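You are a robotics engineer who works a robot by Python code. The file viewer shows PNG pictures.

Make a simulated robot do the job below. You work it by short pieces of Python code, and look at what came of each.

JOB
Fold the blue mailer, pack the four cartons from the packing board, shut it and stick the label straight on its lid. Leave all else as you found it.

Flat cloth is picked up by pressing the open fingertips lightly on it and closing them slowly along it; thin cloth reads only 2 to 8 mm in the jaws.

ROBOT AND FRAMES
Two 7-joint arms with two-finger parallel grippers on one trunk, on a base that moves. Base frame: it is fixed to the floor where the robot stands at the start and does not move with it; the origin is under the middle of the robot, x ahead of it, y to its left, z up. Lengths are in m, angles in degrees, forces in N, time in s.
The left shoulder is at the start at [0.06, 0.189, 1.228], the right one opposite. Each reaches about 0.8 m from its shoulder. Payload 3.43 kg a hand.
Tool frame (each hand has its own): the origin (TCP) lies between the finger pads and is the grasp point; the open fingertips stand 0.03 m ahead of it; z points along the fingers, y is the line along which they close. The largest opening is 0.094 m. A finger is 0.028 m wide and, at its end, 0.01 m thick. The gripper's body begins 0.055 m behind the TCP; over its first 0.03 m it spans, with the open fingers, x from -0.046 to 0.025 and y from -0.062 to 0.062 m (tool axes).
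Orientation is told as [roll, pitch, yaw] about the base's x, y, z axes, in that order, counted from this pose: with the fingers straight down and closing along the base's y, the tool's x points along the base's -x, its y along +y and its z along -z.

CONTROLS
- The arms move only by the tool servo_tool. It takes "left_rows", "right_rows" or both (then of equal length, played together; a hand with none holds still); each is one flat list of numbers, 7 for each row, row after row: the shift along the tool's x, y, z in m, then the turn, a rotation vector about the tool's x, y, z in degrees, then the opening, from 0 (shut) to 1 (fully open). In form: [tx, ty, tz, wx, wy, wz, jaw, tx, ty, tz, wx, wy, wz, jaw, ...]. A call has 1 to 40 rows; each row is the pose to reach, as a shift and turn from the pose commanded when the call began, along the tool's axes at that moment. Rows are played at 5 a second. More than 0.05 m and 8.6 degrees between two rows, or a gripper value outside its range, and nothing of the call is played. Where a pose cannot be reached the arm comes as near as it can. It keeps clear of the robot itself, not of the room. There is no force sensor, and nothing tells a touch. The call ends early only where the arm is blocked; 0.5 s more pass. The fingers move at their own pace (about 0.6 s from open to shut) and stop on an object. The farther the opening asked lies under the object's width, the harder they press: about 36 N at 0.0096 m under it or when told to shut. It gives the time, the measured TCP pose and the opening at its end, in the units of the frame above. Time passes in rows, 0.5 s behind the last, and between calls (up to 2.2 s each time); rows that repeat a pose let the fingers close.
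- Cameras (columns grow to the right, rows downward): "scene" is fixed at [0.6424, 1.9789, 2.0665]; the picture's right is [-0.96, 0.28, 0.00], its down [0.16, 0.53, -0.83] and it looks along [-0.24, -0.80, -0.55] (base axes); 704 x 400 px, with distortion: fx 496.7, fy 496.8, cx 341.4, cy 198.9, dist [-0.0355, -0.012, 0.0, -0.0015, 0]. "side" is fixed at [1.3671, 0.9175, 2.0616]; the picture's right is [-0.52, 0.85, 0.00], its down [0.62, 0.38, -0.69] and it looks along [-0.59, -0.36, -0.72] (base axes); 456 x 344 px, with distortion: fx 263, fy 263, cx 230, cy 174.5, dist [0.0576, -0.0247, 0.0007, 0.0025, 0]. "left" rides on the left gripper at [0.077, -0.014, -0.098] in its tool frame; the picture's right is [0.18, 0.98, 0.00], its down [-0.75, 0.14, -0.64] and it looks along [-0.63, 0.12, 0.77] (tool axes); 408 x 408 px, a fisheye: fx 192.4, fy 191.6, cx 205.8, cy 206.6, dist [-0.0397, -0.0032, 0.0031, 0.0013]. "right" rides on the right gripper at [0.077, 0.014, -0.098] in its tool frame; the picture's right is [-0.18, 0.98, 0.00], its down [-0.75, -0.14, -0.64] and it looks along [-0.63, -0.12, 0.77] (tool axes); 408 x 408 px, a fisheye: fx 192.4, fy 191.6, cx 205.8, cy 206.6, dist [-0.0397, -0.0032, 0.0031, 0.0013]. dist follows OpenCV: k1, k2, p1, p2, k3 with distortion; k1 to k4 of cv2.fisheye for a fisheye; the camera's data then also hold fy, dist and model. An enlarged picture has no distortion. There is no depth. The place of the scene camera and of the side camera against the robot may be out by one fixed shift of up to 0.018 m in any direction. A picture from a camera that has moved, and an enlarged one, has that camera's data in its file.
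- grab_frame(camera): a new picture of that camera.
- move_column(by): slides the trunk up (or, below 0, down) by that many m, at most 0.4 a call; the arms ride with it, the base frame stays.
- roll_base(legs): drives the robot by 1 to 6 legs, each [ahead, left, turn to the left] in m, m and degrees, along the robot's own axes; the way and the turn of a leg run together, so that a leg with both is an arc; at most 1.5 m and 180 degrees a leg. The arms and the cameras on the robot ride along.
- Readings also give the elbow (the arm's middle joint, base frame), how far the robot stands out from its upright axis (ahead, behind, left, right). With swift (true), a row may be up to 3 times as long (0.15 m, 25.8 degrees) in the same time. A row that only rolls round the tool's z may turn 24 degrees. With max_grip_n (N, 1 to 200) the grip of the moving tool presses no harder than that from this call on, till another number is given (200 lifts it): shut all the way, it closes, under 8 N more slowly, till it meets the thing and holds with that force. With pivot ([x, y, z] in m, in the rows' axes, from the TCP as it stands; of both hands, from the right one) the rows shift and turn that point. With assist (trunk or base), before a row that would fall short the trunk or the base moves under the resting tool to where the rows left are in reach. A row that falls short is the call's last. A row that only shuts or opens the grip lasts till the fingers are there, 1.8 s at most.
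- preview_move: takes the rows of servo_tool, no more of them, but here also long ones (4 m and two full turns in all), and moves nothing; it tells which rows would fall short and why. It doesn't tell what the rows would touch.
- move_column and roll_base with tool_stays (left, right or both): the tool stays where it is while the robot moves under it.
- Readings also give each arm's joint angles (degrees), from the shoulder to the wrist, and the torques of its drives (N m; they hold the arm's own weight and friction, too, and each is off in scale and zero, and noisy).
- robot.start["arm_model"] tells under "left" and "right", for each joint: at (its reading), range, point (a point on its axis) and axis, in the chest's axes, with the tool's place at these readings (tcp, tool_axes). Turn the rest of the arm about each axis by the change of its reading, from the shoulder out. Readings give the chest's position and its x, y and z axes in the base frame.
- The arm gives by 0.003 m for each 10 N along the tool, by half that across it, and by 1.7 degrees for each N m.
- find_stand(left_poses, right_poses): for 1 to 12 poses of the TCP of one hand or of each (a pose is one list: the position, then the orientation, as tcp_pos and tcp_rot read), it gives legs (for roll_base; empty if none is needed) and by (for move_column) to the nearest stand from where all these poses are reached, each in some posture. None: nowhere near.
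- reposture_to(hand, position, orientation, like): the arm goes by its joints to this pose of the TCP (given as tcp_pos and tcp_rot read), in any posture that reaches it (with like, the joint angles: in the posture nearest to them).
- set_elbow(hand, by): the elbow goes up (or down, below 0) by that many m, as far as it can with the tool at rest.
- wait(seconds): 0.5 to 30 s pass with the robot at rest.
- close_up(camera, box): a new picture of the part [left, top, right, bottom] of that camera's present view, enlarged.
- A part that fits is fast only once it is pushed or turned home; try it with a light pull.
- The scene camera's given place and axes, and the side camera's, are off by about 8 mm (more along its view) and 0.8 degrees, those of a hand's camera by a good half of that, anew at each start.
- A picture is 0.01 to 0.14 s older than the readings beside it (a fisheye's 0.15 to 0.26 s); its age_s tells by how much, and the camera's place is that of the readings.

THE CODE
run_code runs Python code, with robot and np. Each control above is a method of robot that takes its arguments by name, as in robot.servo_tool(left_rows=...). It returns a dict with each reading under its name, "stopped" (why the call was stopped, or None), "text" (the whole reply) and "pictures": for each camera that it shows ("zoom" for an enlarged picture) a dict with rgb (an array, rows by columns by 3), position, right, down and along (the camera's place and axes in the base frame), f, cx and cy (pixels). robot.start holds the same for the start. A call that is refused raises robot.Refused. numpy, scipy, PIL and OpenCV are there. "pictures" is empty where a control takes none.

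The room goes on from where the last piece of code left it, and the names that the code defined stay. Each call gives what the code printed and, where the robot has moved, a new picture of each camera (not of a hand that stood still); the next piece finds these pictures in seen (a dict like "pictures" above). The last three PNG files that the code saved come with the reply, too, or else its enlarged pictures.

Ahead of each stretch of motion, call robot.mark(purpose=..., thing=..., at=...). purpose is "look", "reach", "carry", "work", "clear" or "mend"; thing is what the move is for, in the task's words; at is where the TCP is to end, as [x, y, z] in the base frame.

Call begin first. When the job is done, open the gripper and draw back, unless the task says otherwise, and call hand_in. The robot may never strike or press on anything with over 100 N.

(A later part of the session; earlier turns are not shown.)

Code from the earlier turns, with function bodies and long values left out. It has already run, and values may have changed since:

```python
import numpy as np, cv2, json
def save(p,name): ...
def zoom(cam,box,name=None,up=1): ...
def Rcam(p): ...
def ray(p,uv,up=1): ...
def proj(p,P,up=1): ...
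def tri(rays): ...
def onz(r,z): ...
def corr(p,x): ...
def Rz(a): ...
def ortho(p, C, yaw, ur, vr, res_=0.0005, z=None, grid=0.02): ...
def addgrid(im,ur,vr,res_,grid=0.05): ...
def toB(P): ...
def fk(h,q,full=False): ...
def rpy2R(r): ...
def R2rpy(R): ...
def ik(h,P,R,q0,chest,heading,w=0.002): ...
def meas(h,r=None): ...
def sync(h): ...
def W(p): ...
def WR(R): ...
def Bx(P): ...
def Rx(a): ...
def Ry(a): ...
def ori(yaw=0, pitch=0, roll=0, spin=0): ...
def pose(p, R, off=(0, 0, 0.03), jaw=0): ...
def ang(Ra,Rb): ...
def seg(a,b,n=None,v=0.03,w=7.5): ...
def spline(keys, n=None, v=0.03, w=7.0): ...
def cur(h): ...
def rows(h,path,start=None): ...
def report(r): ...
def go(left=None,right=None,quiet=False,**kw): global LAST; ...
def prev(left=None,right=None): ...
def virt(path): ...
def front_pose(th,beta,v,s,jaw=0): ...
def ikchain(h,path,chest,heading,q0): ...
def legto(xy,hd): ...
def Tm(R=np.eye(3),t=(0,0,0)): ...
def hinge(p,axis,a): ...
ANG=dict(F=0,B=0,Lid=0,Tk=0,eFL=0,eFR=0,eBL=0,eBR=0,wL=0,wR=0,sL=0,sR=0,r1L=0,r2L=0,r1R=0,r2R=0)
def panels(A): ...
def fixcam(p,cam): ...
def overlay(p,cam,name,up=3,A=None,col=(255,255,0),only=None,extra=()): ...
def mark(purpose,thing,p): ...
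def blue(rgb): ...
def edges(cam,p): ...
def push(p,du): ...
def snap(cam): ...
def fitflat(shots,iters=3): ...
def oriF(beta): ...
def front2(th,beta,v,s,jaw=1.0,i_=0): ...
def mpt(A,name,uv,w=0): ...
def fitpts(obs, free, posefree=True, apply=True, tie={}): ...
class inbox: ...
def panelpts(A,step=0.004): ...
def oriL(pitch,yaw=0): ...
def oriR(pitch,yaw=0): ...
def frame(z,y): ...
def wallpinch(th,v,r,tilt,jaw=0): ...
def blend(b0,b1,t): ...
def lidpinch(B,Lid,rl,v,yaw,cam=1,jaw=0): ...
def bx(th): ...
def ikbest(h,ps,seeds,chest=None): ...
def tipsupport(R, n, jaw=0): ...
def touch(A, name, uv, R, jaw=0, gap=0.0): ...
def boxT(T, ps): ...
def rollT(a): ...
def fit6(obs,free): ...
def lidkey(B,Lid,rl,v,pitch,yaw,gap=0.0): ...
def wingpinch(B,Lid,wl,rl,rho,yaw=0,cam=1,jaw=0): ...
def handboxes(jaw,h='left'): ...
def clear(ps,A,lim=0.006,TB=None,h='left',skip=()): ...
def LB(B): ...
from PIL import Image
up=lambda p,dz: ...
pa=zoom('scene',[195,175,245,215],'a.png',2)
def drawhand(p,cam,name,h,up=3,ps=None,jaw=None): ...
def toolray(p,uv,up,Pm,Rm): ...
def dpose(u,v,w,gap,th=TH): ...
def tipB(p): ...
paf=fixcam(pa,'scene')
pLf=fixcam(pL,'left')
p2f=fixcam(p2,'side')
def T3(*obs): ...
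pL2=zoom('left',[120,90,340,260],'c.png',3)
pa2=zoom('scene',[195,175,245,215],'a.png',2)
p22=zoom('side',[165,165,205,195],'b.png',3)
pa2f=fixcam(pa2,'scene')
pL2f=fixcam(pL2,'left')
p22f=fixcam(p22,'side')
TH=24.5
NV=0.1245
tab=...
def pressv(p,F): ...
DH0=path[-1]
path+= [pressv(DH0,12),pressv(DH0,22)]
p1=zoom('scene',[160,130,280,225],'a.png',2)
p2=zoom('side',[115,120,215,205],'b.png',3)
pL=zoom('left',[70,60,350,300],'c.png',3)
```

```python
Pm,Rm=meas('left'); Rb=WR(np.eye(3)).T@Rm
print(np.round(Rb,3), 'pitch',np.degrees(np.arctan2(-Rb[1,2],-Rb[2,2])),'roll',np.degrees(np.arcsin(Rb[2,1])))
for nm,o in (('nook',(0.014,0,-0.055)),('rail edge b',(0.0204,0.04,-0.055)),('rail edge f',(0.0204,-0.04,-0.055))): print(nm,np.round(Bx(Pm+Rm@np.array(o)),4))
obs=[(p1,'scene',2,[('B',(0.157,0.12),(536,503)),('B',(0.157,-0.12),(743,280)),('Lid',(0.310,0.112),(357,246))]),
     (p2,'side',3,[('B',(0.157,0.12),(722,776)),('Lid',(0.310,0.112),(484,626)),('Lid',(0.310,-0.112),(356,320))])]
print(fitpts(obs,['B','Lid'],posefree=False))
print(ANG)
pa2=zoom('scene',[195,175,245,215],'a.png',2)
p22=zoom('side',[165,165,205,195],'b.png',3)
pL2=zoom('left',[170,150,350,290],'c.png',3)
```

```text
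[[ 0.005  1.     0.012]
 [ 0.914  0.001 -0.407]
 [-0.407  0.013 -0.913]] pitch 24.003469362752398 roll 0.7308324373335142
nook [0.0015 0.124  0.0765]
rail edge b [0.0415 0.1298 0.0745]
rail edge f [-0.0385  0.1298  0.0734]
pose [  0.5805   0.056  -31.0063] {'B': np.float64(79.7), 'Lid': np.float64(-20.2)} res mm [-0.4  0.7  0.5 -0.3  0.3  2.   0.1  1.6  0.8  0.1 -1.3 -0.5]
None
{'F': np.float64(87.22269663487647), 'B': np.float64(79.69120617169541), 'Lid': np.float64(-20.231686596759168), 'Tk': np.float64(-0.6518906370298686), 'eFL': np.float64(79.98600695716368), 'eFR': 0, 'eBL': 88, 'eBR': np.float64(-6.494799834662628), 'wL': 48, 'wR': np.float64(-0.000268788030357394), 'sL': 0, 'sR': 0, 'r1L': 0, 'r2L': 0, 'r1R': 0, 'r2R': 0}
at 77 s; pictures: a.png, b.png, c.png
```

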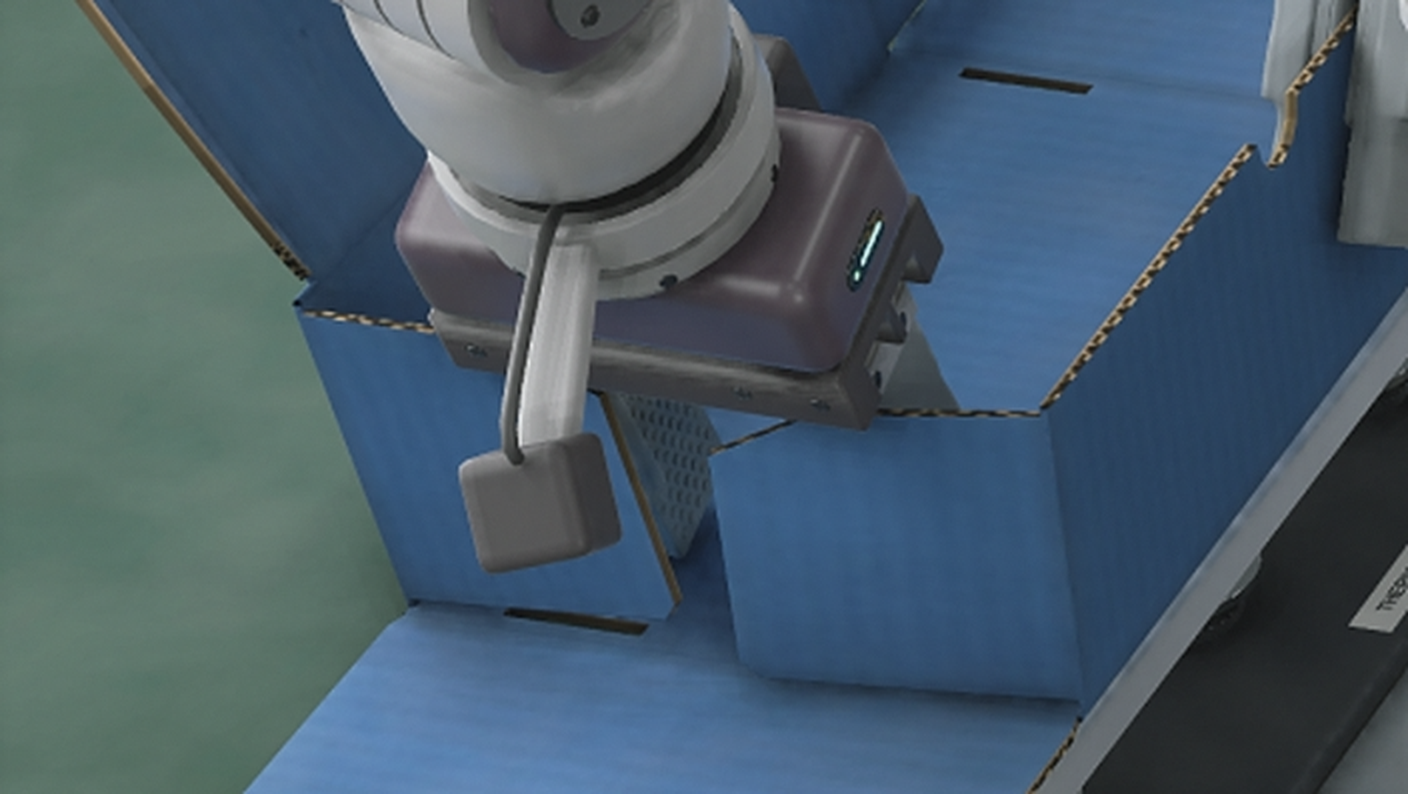

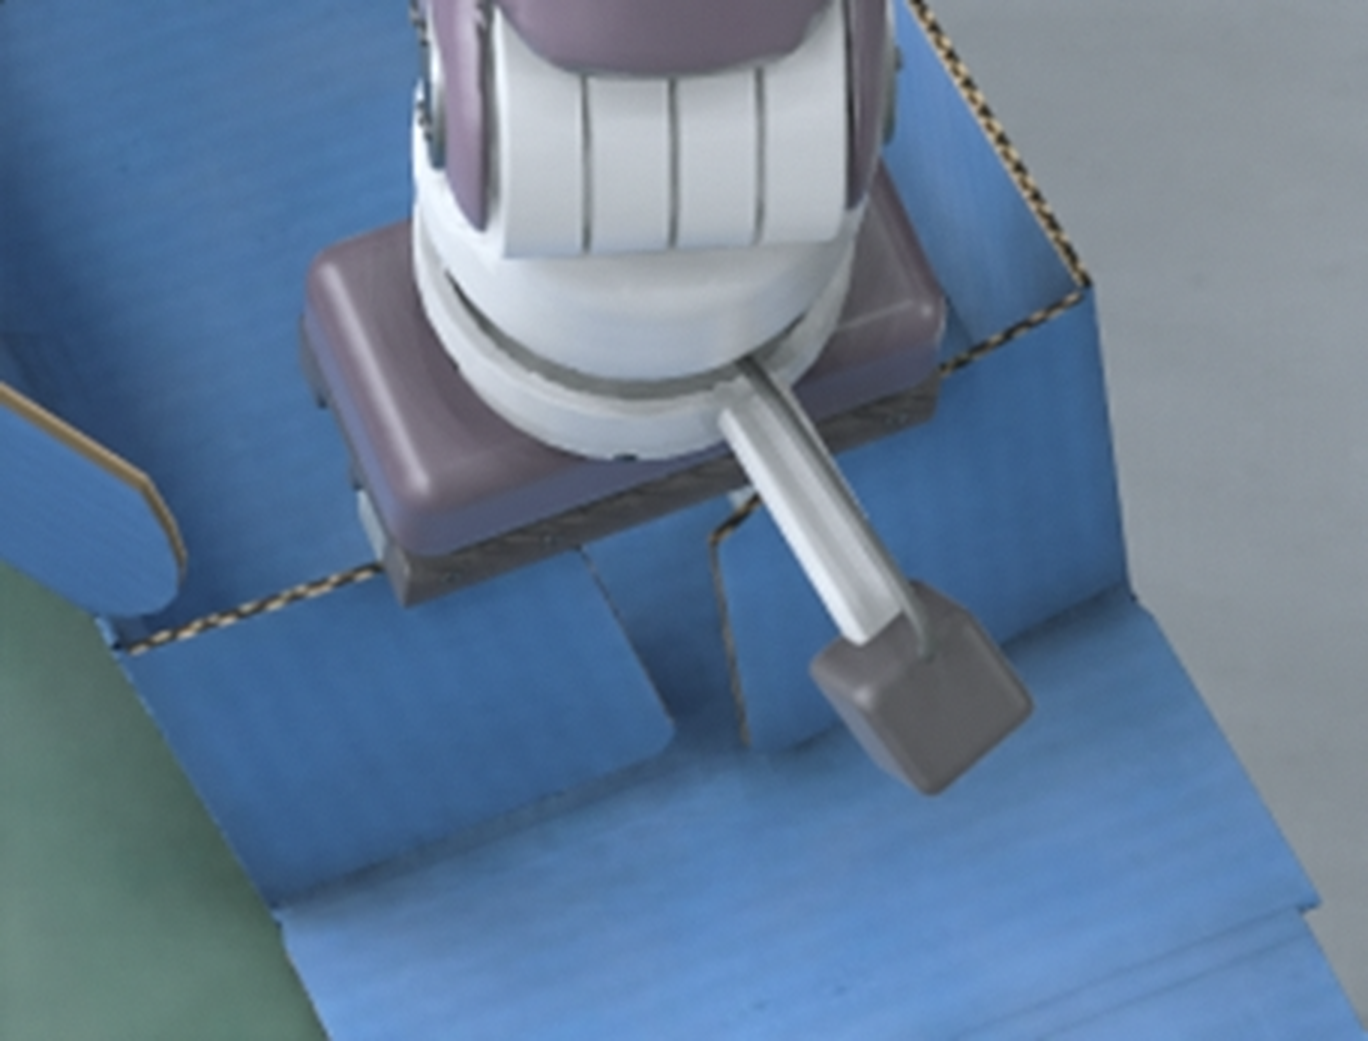

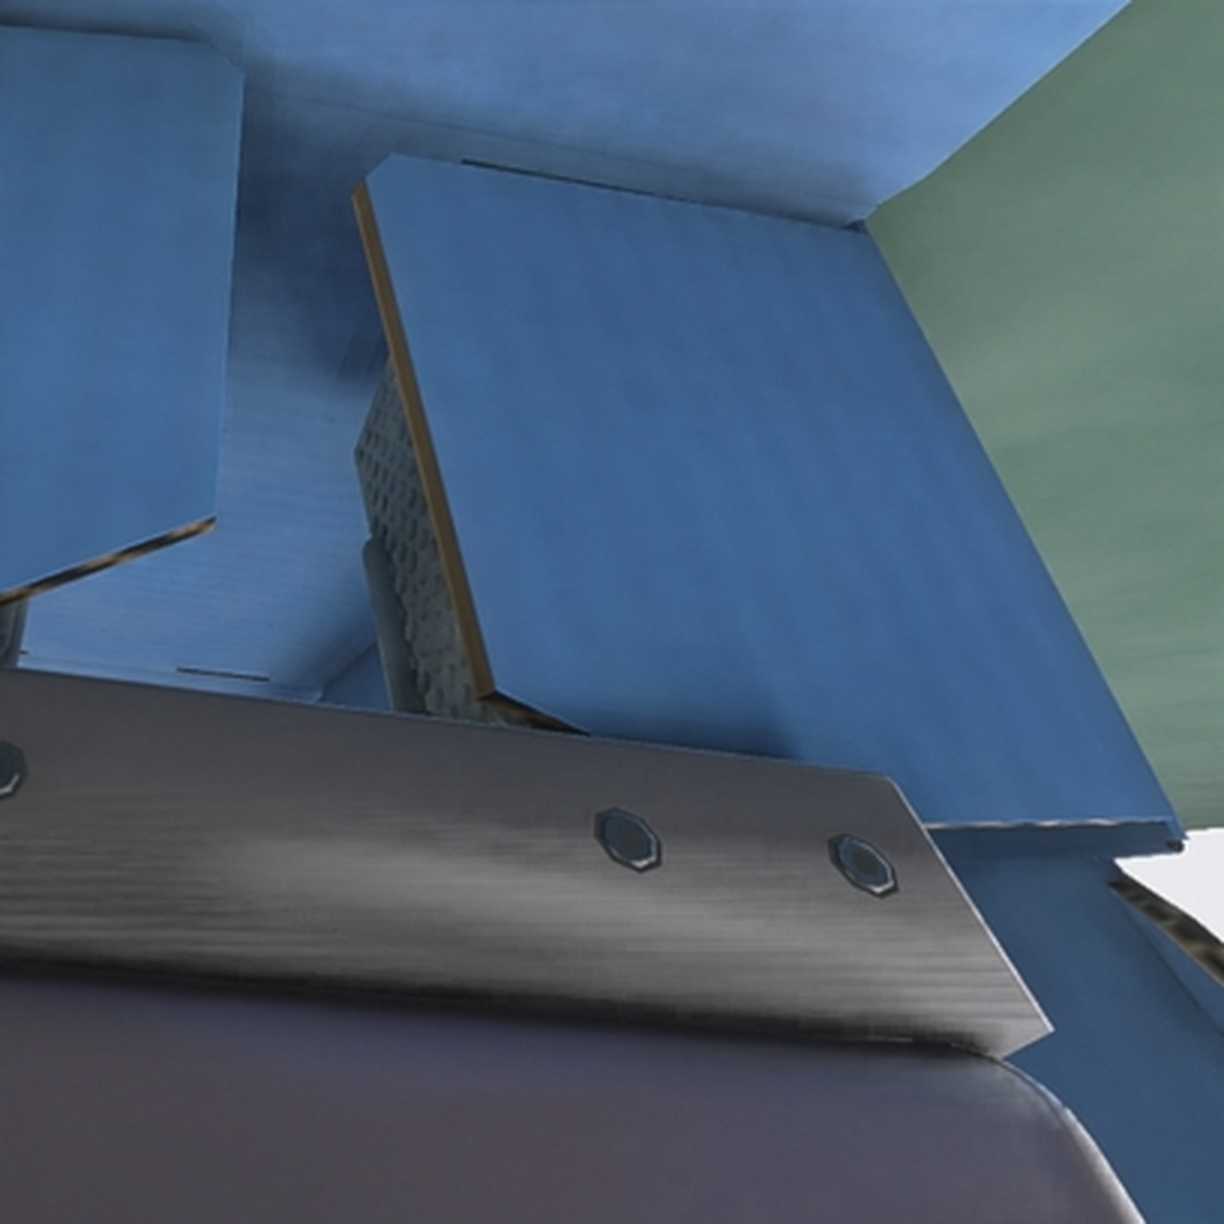

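```python
pa2f=fixcam(pa2,'scene'); pL2f=fixcam(pL2,'left'); p22f=fixcam(p22,'side')
def tool(P): return np.round(Rm.T@(P-Pm),4)
for nm,obs in (('B low free',[(pa2f,(679,602),2),(p22f,(674,720),3)]),('B low free L',[(pL2f,(362,182),3),(p22f,(674,720),3)]),('B hinge top',[(pa2f,(301,314),2),(p22f,(131,652),3)]),('B hinge top L',[(pL2f,(1168,822),3),(p22f,(131,652),3)]),
  ('c1',[(pa2f,(600,392),2),(pL2f,(488,697),3)]),('F c1',[(pa2f,(713,453),2),(p22f,(715,540),3)]),('F c1 L',[(pL2f,(214,523),3),(p22f,(715,540),3)]),
  ('rail corner b',[(pa2f,(457,365),2),(p22f,(408,605),3)]),('rail corner f',[(pa2f,(866,428),2),(p22f,(935,418),3)])):
    r=T3(*obs); print(nm,np.round(Bx(r[0]),4),tool(r[0]),np.round(r[1],4))
for nm,uv in (('rail corner b',(888,776)),):
    o,d=toolray(pL2f,uv,3,Pm,Rm); print(nm,np.round(o+d*(-0.055-o[2])/d[2],4))
for nm,p,uv,u in (('top edge at rail side',p22f,(378,569),3),('top edge at rail scene',pa2f,(432,328),2),('top edge L',pL2f,(925,826),3),('chamfer L',pL2f,(585,733),3),('c1 L',pL2f,(492,692),3)):
    o,d=ray(p,uv,u); o2=Bx(o); d2=Bx(o+d)-o2
    print(nm,[np.round(o2+d2*(v-o2[1])/d2[1],4).tolist() for v in (0.120,0.123,0.126)])
```

```text
B low free [0.0051 0.1312 0.0216] [ 0.0429  0.0029 -0.0077] [0.0005 0.0005]
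B low free L [0.0059 0.1353 0.0266] [ 0.0447  0.0038 -0.0139] [0.0004 0.0004]
B hinge top [0.0893 0.1225 0.0758] [ 0.0134  0.0878 -0.0526] [0.0003 0.0003]
B hinge top L [0.0892 0.1214 0.0744] [ 0.0129  0.0877 -0.051 ] [0.0004 0.0004]
c1 [0.017  0.1301 0.0722] [ 0.0215  0.0154 -0.0533] [0.0005 0.0005]
F c1 [-0.008   0.1302  0.0608] [ 0.026  -0.0097 -0.0432] [0. 0.]
F c1 L [-0.0065  0.1327  0.0625] [ 0.0276 -0.0082 -0.0458] [0.0013 0.0013]
rail corner b [0.0457 0.1356 0.0779] [ 0.0243  0.0443 -0.0604] [0.0002 0.0002]
rail corner f [-0.0475  0.1352  0.0764] [ 0.0241 -0.049  -0.06  ] [0.0002 0.0002]
rail corner b [ 0.0199  0.0509 -0.055 ]
top edge at rail side [[0.0464, 0.12, 0.0718], [0.0469, 0.123, 0.0751], [0.0475, 0.126, 0.0784]]
top edge at rail scene [[0.0602, 0.12, 0.075], [0.0583, 0.123, 0.0772], [0.0563, 0.126, 0.0793]]
top edge L [[0.0643, 0.12, 0.0765], [0.0612, 0.123, 0.0772], [0.0581, 0.126, 0.0778]]
chamfer L [[0.0315, 0.12, 0.0714], [0.0297, 0.123, 0.0722], [0.0278, 0.126, 0.0731]]
c1 L [[0.0229, 0.12, 0.0686], [0.0214, 0.123, 0.0696], [0.0199, 0.126, 0.0705]]
at 77 s; pictures: none, as the robot has not moved
```

```python
import cv2
def drawpts(p,cam,name,up,Pm,Rm,segs,col=(255,255,0)):
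    pf=fixcam(p,cam)
    im=np.array(Image.fromarray(p['rgb']).resize((p['rgb'].shape[1]*up,p['rgb'].shape[0]*up),Image.BICUBIC))
    for a,b in segs:
        A_=proj(pf,Pm+Rm@np.array(a),up); B_=proj(pf,Pm+Rm@np.array(b),up)
        cv2.line(im,tuple(np.int32(np.round(np.ravel(A_)[:2]))),tuple(np.int32(np.round(np.ravel(B_)[:2]))),col,1,cv2.LINE_AA)
    Image.fromarray(im).save(name)
def boxsegs(x0,x1,y0,y1,z0,z1):
    import itertools
    V=list(itertools.product((x0,x1),(y0,y1),(z0,z1)))
    return [(a,b) for i,a in enumerate(V) for b in V[i+1:] if sum(np.array(a)!=np.array(b))==1]
g=0.0501/2
segs=boxsegs(-0.0204,0.0204,-0.05,0.05,-0.055,-0.072)+boxsegs(-0.014,0.014,g,g+0.01,0.03,-0.055)+boxsegs(-0.014,0.014,-g,-g-0.01,0.03,-0.055)
drawpts(pa2,'scene','a.png',2,Pm,Rm,segs); drawpts(p22,'side','b.png',3,Pm,Rm,segs)
```

```text
at 77 s; pictures: a.png, b.png
```

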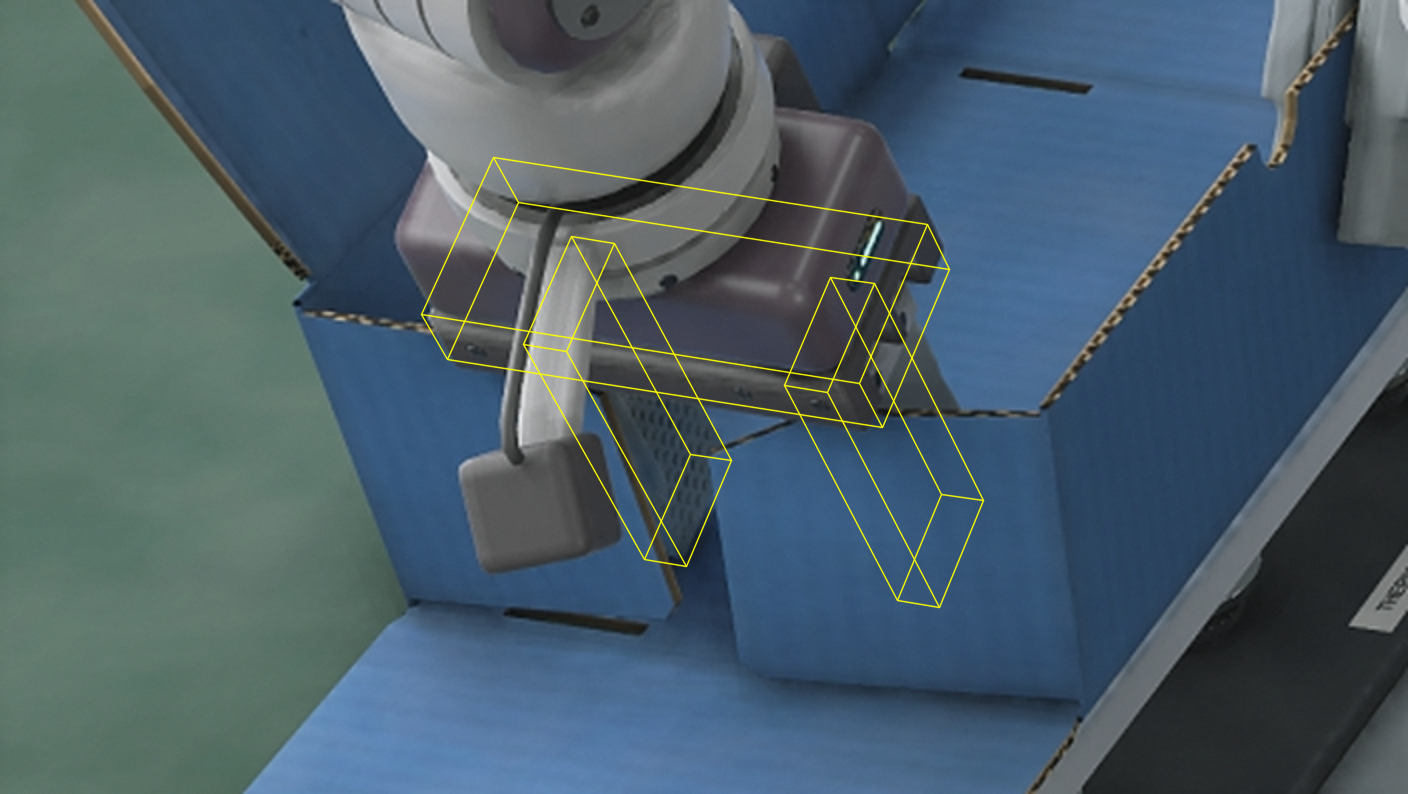

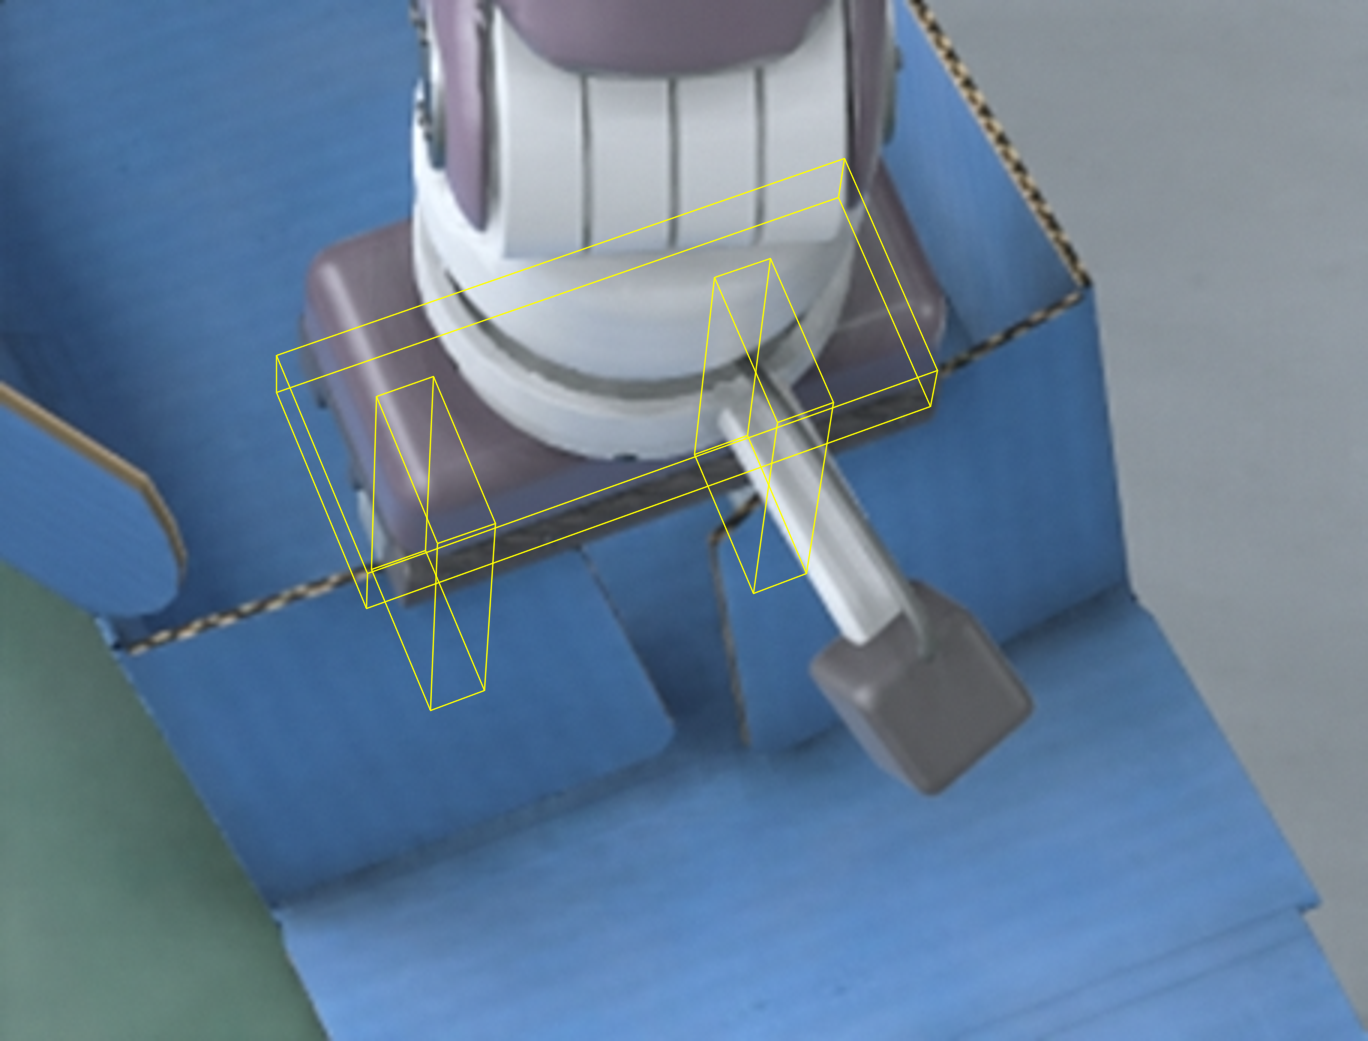

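```python
NOOK=(0.0155,0,-0.060)
def dfloor(u,v,th,gap=0.05,lift=0.0):
    w=0.090*np.cos(np.radians(th))-0.0035*np.sin(np.radians(th))-0.0003+lift
    return dpose(u,v,w,gap,th)
DH0=dfloor(-0.004,0.125,32)
path=[dfloor(0.001,0.1272,25.5,lift=0.0003),dfloor(-0.0015,0.126,29,lift=0.0006),dfloor(-0.004,0.125,32,lift=0.0003),pressv(DH0,14),pressv(DH0,26)]
print([tipB(p) for p in path],prev(path))
mark('work','back wall of the mailer, by its ear',path[-1])
r=go(path)
Pm,Rm=meas('left'); Rb=WR(np.eye(3)).T@Rm
print('pitch',np.degrees(np.arctan2(-Rb[1,2],-Rb[2,2])),'roll',np.degrees(np.arcsin(Rb[2,1])),np.round(Bx(Pm+Rm@np.array(NOOK)),4))
p1=zoom('scene',[160,130,280,225],'a.png',2)
p2=zoom('side',[115,120,215,205],'b.png',3)
pL=zoom('left',[70,60,350,300],'c.png',3)
```

```text
[array([0.001 , 0.0745, 0.0052]), array([-0.0015,  0.0688,  0.0061]), array([-0.004 ,  0.0642,  0.0064]), array([-0.004 ,  0.0632,  0.0024]), array([-0.004 ,  0.0624, -0.0006])] every row is in reach
left tip(B) [-0.0041  0.0645  0.007 ] err mm [-0.7  1.5  8. ] deg 1.8 gap 0.0501 q [0.1, 16.8, 74.8, 81.7, -97.9, -31.0, 10.9] tq [-0.75, -3.28, -3.15, -0.72, 0.52, 0.65, -0.18]
right tip(B) [-0.0803 -0.0288  0.0263] err mm [-0.2 -0.4 -0. ] deg 0.5 gap 0.0069 q [-9.8, 40.4, 34.1, 125.3, -55.7, -40.6, -31.2] tq [-1.08, -9.55, -3.42, 2.68, -0.42, -0.09, 0.08]
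t 77.9 stopped None chest [0.2881, 0.2341, 1.2239] [0.2876, 0.2308, -32.0]
pitch 30.70179374738643 roll 1.1177829504797558 [-0.006   0.1237  0.0765]
at 78 s; pictures: scene, left, side, a.png, b.png, c.png
```

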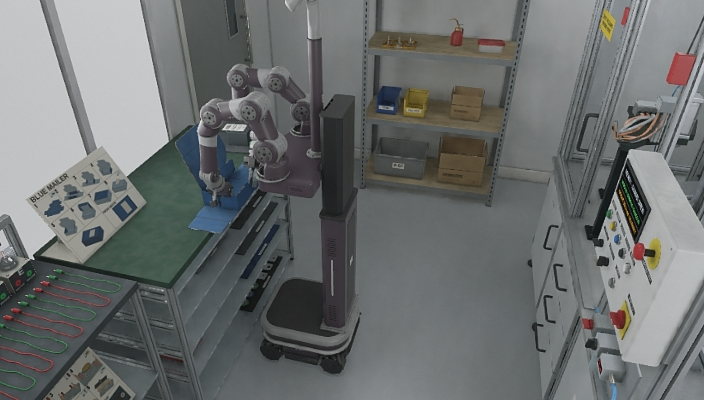

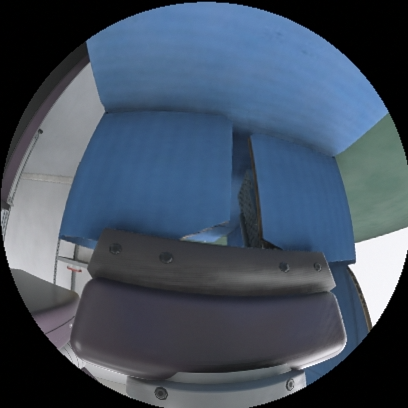

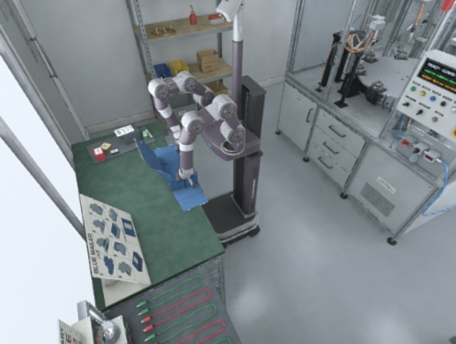

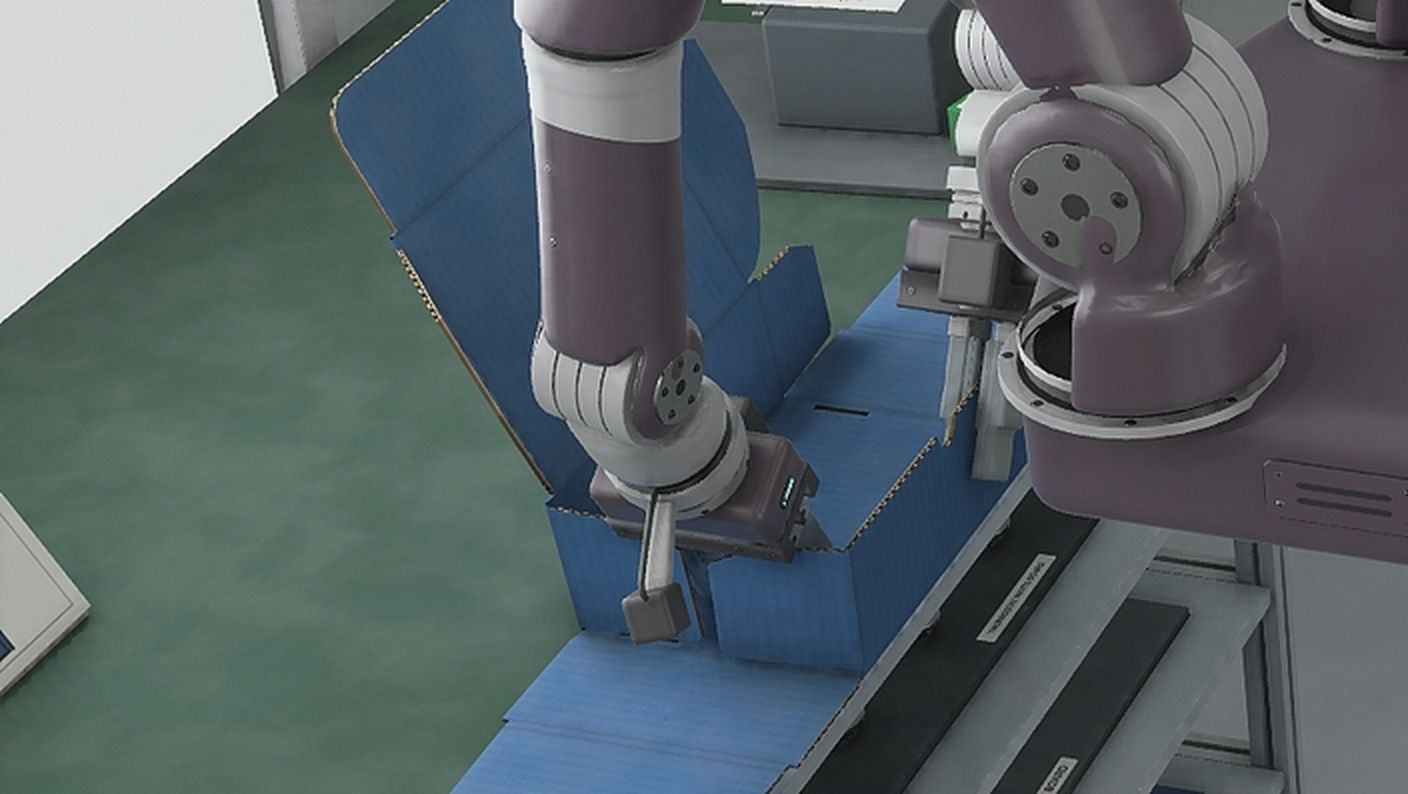

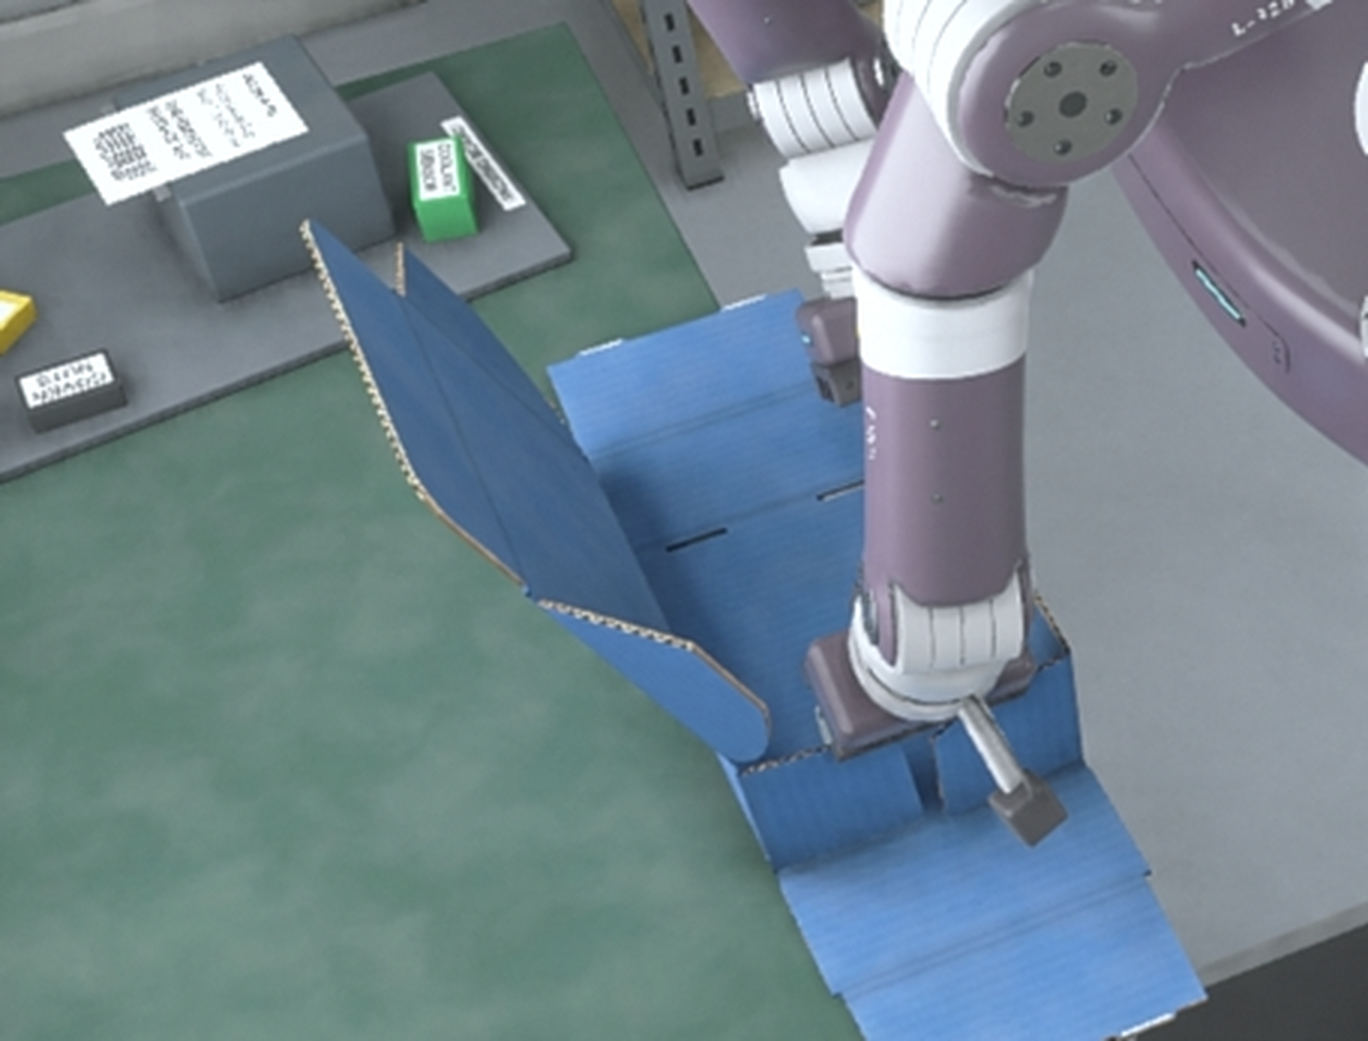

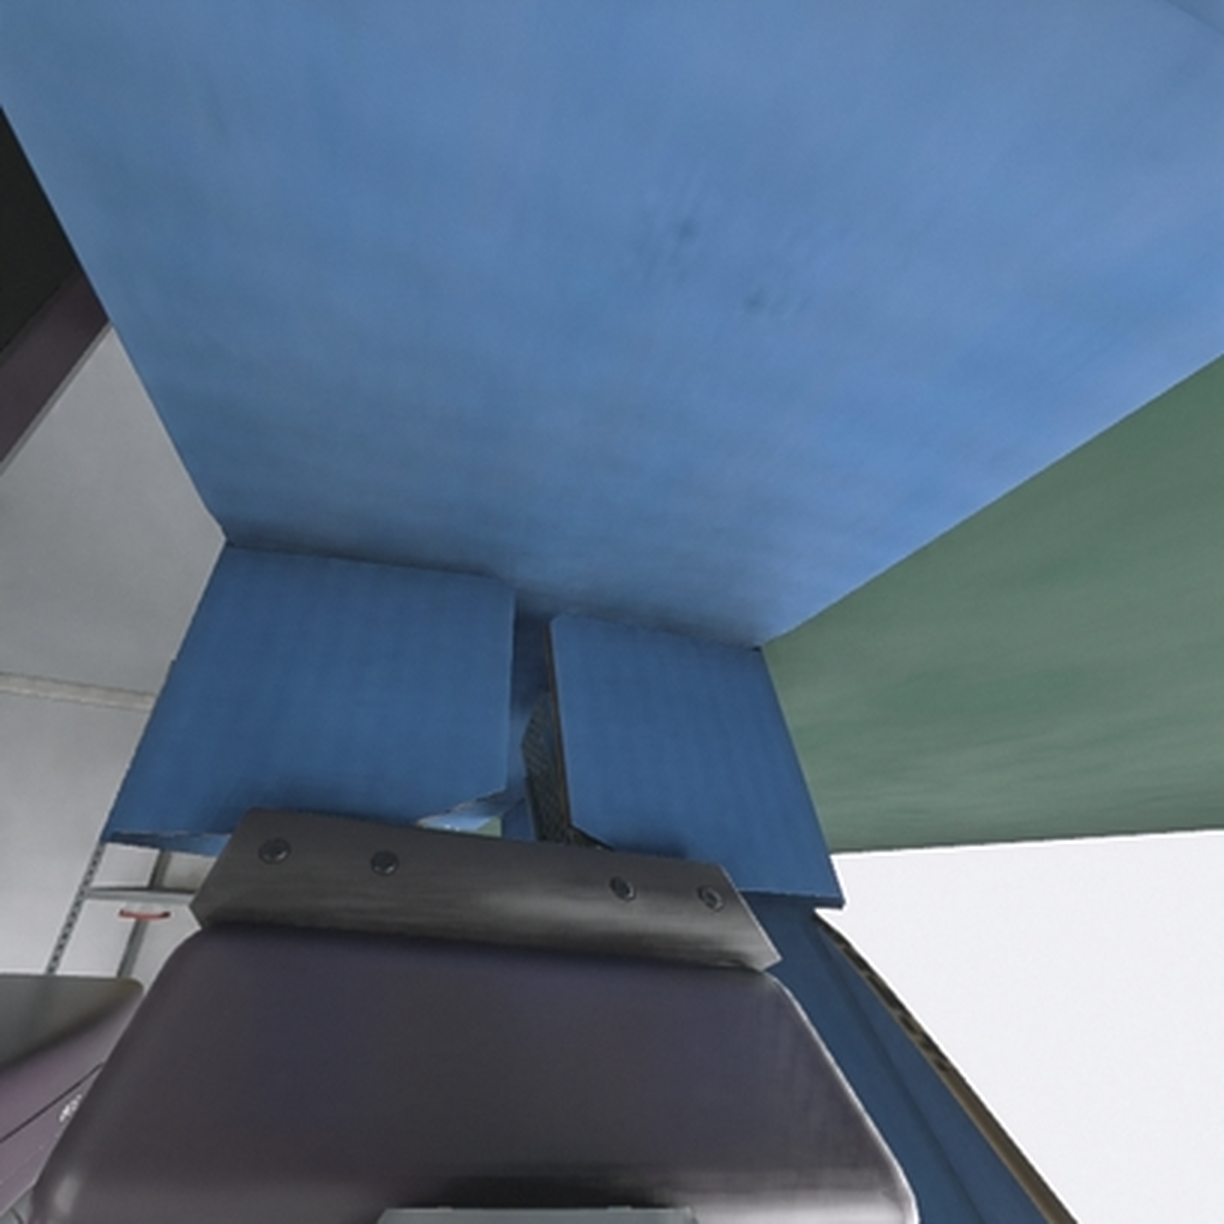

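```python
obs=[(p1,'scene',2,[('B',(0.157,0.12),(548,504)),('B',(0.157,-0.12),(754,280)),('Lid',(0.310,0.112),(392,238)),('F',(-0.1565,0.12),(850,548))]),
     (p2,'side',3,[('B',(0.157,0.12),(738,770)),('Lid',(0.310,0.112),(528,595)),('Lid',(0.310,-0.112),(401,293)),('F',(-0.1565,0.12),(1070,652))])]
print(fitpts(obs,['B','Lid','F'],posefree=False))
ANG.update(eFL=84,eBL=84,wL=40)
overlay(p1,'scene','a.png',2,ANG); overlay(p2,'side','b.png',3,ANG)
pR=zoom('right',[40,40,368,330],'c.png',3); overlay(pR,'right','c.png',3,ANG)
```

```text
pose [  0.5805   0.056  -31.0065] {'B': np.float64(85.0), 'Lid': np.float64(-19.6), 'F': np.float64(86.5)} res mm [-0.1  0.4  0.9 -0.2  0.6  1.3 -0.2  0.8 -0.5  1.3  1.1  0.6 -3.4 -0.6  0.1 -0.1]
None
at 78 s; pictures: a.png, b.png, c.png
```

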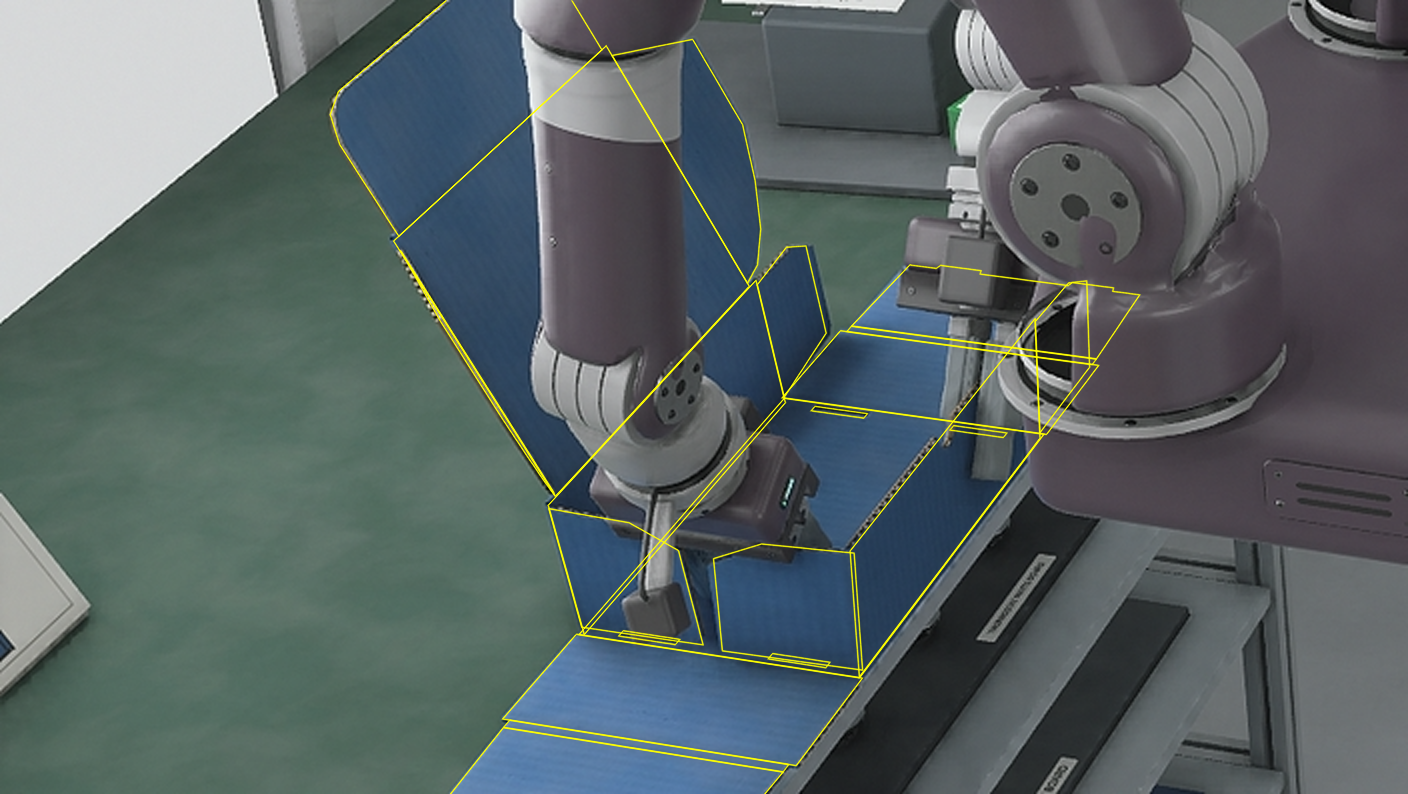

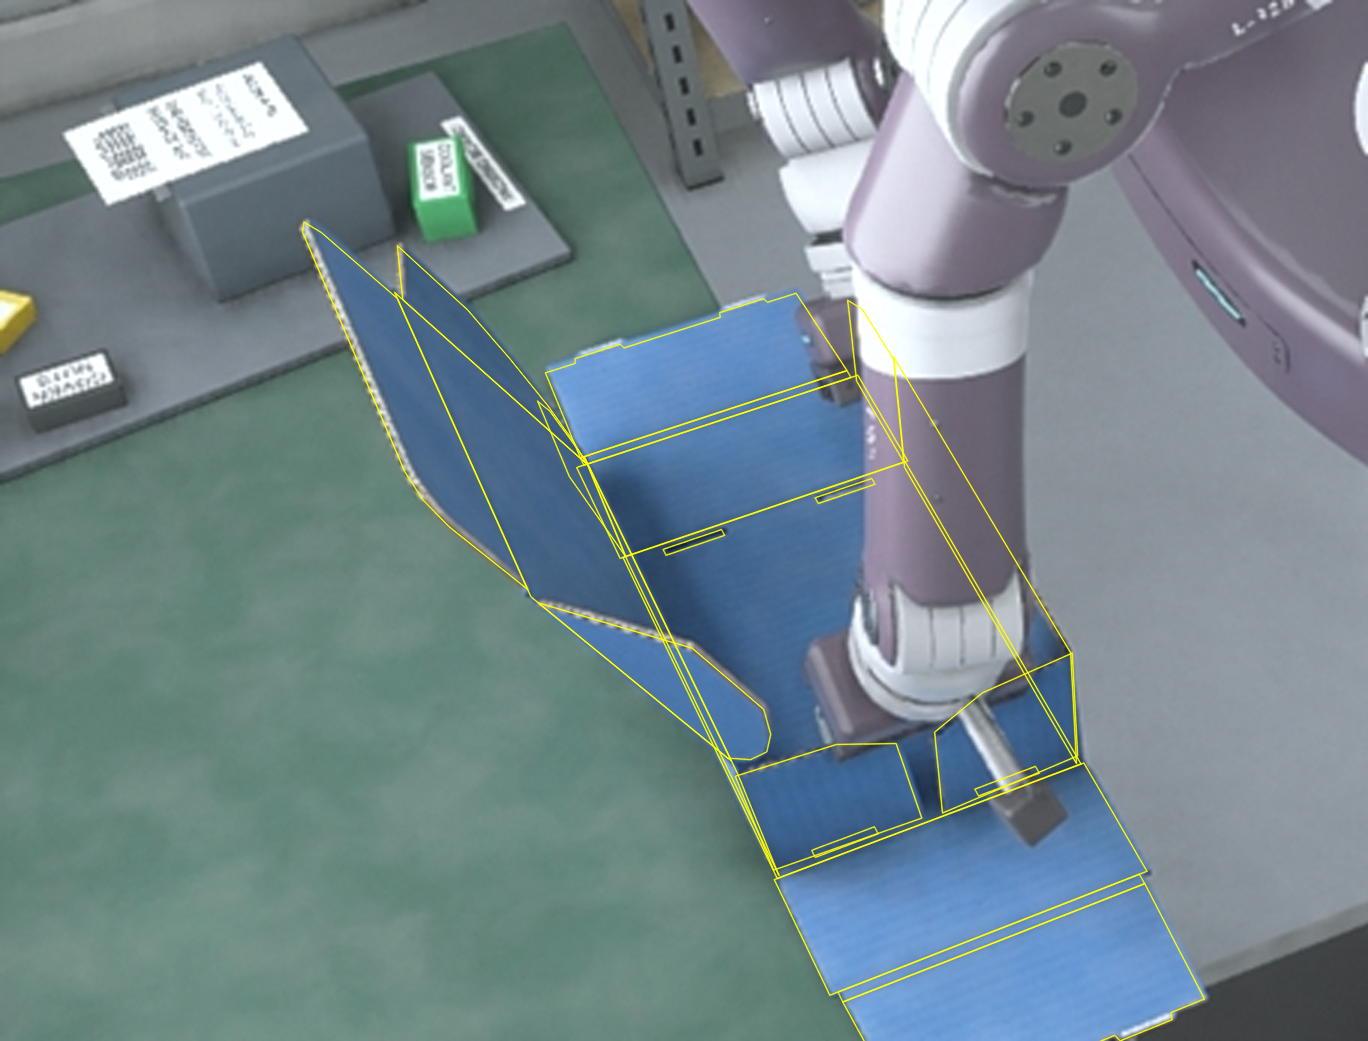

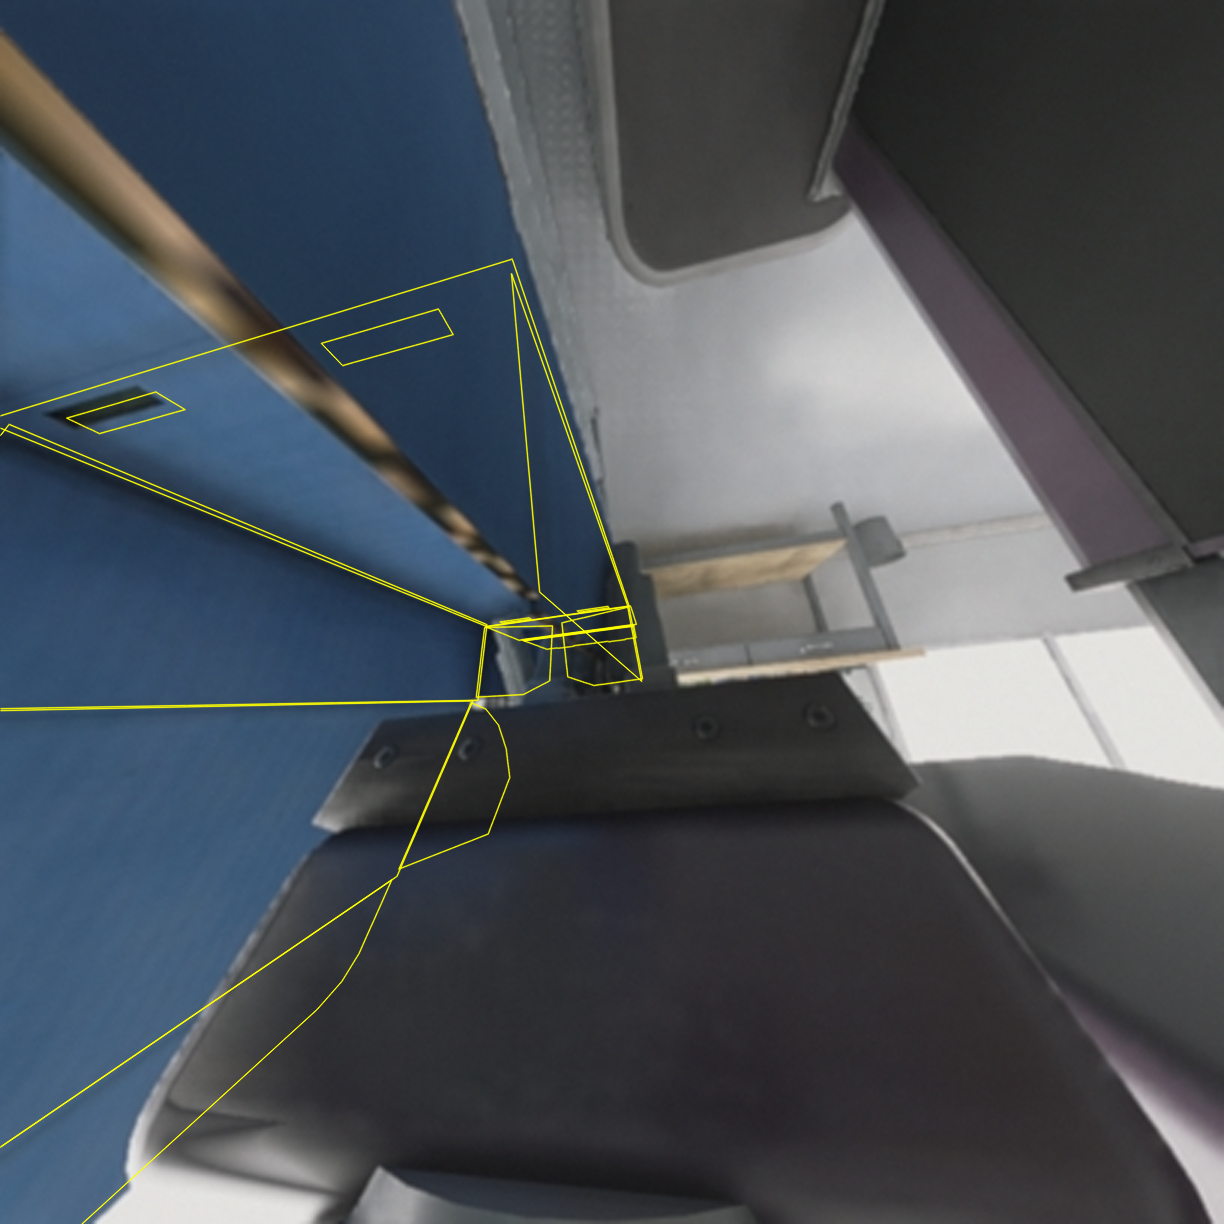

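```python
from matplotlib.path import Path as _P
```

```text
Traceback (most recent call last):
  File "code75", line 1, in <module>
    from matplotlib.path import Path as _P
ModuleNotFoundError: No module named 'matplotlib'
at 78 s; pictures: none, as the robot has not moved
```

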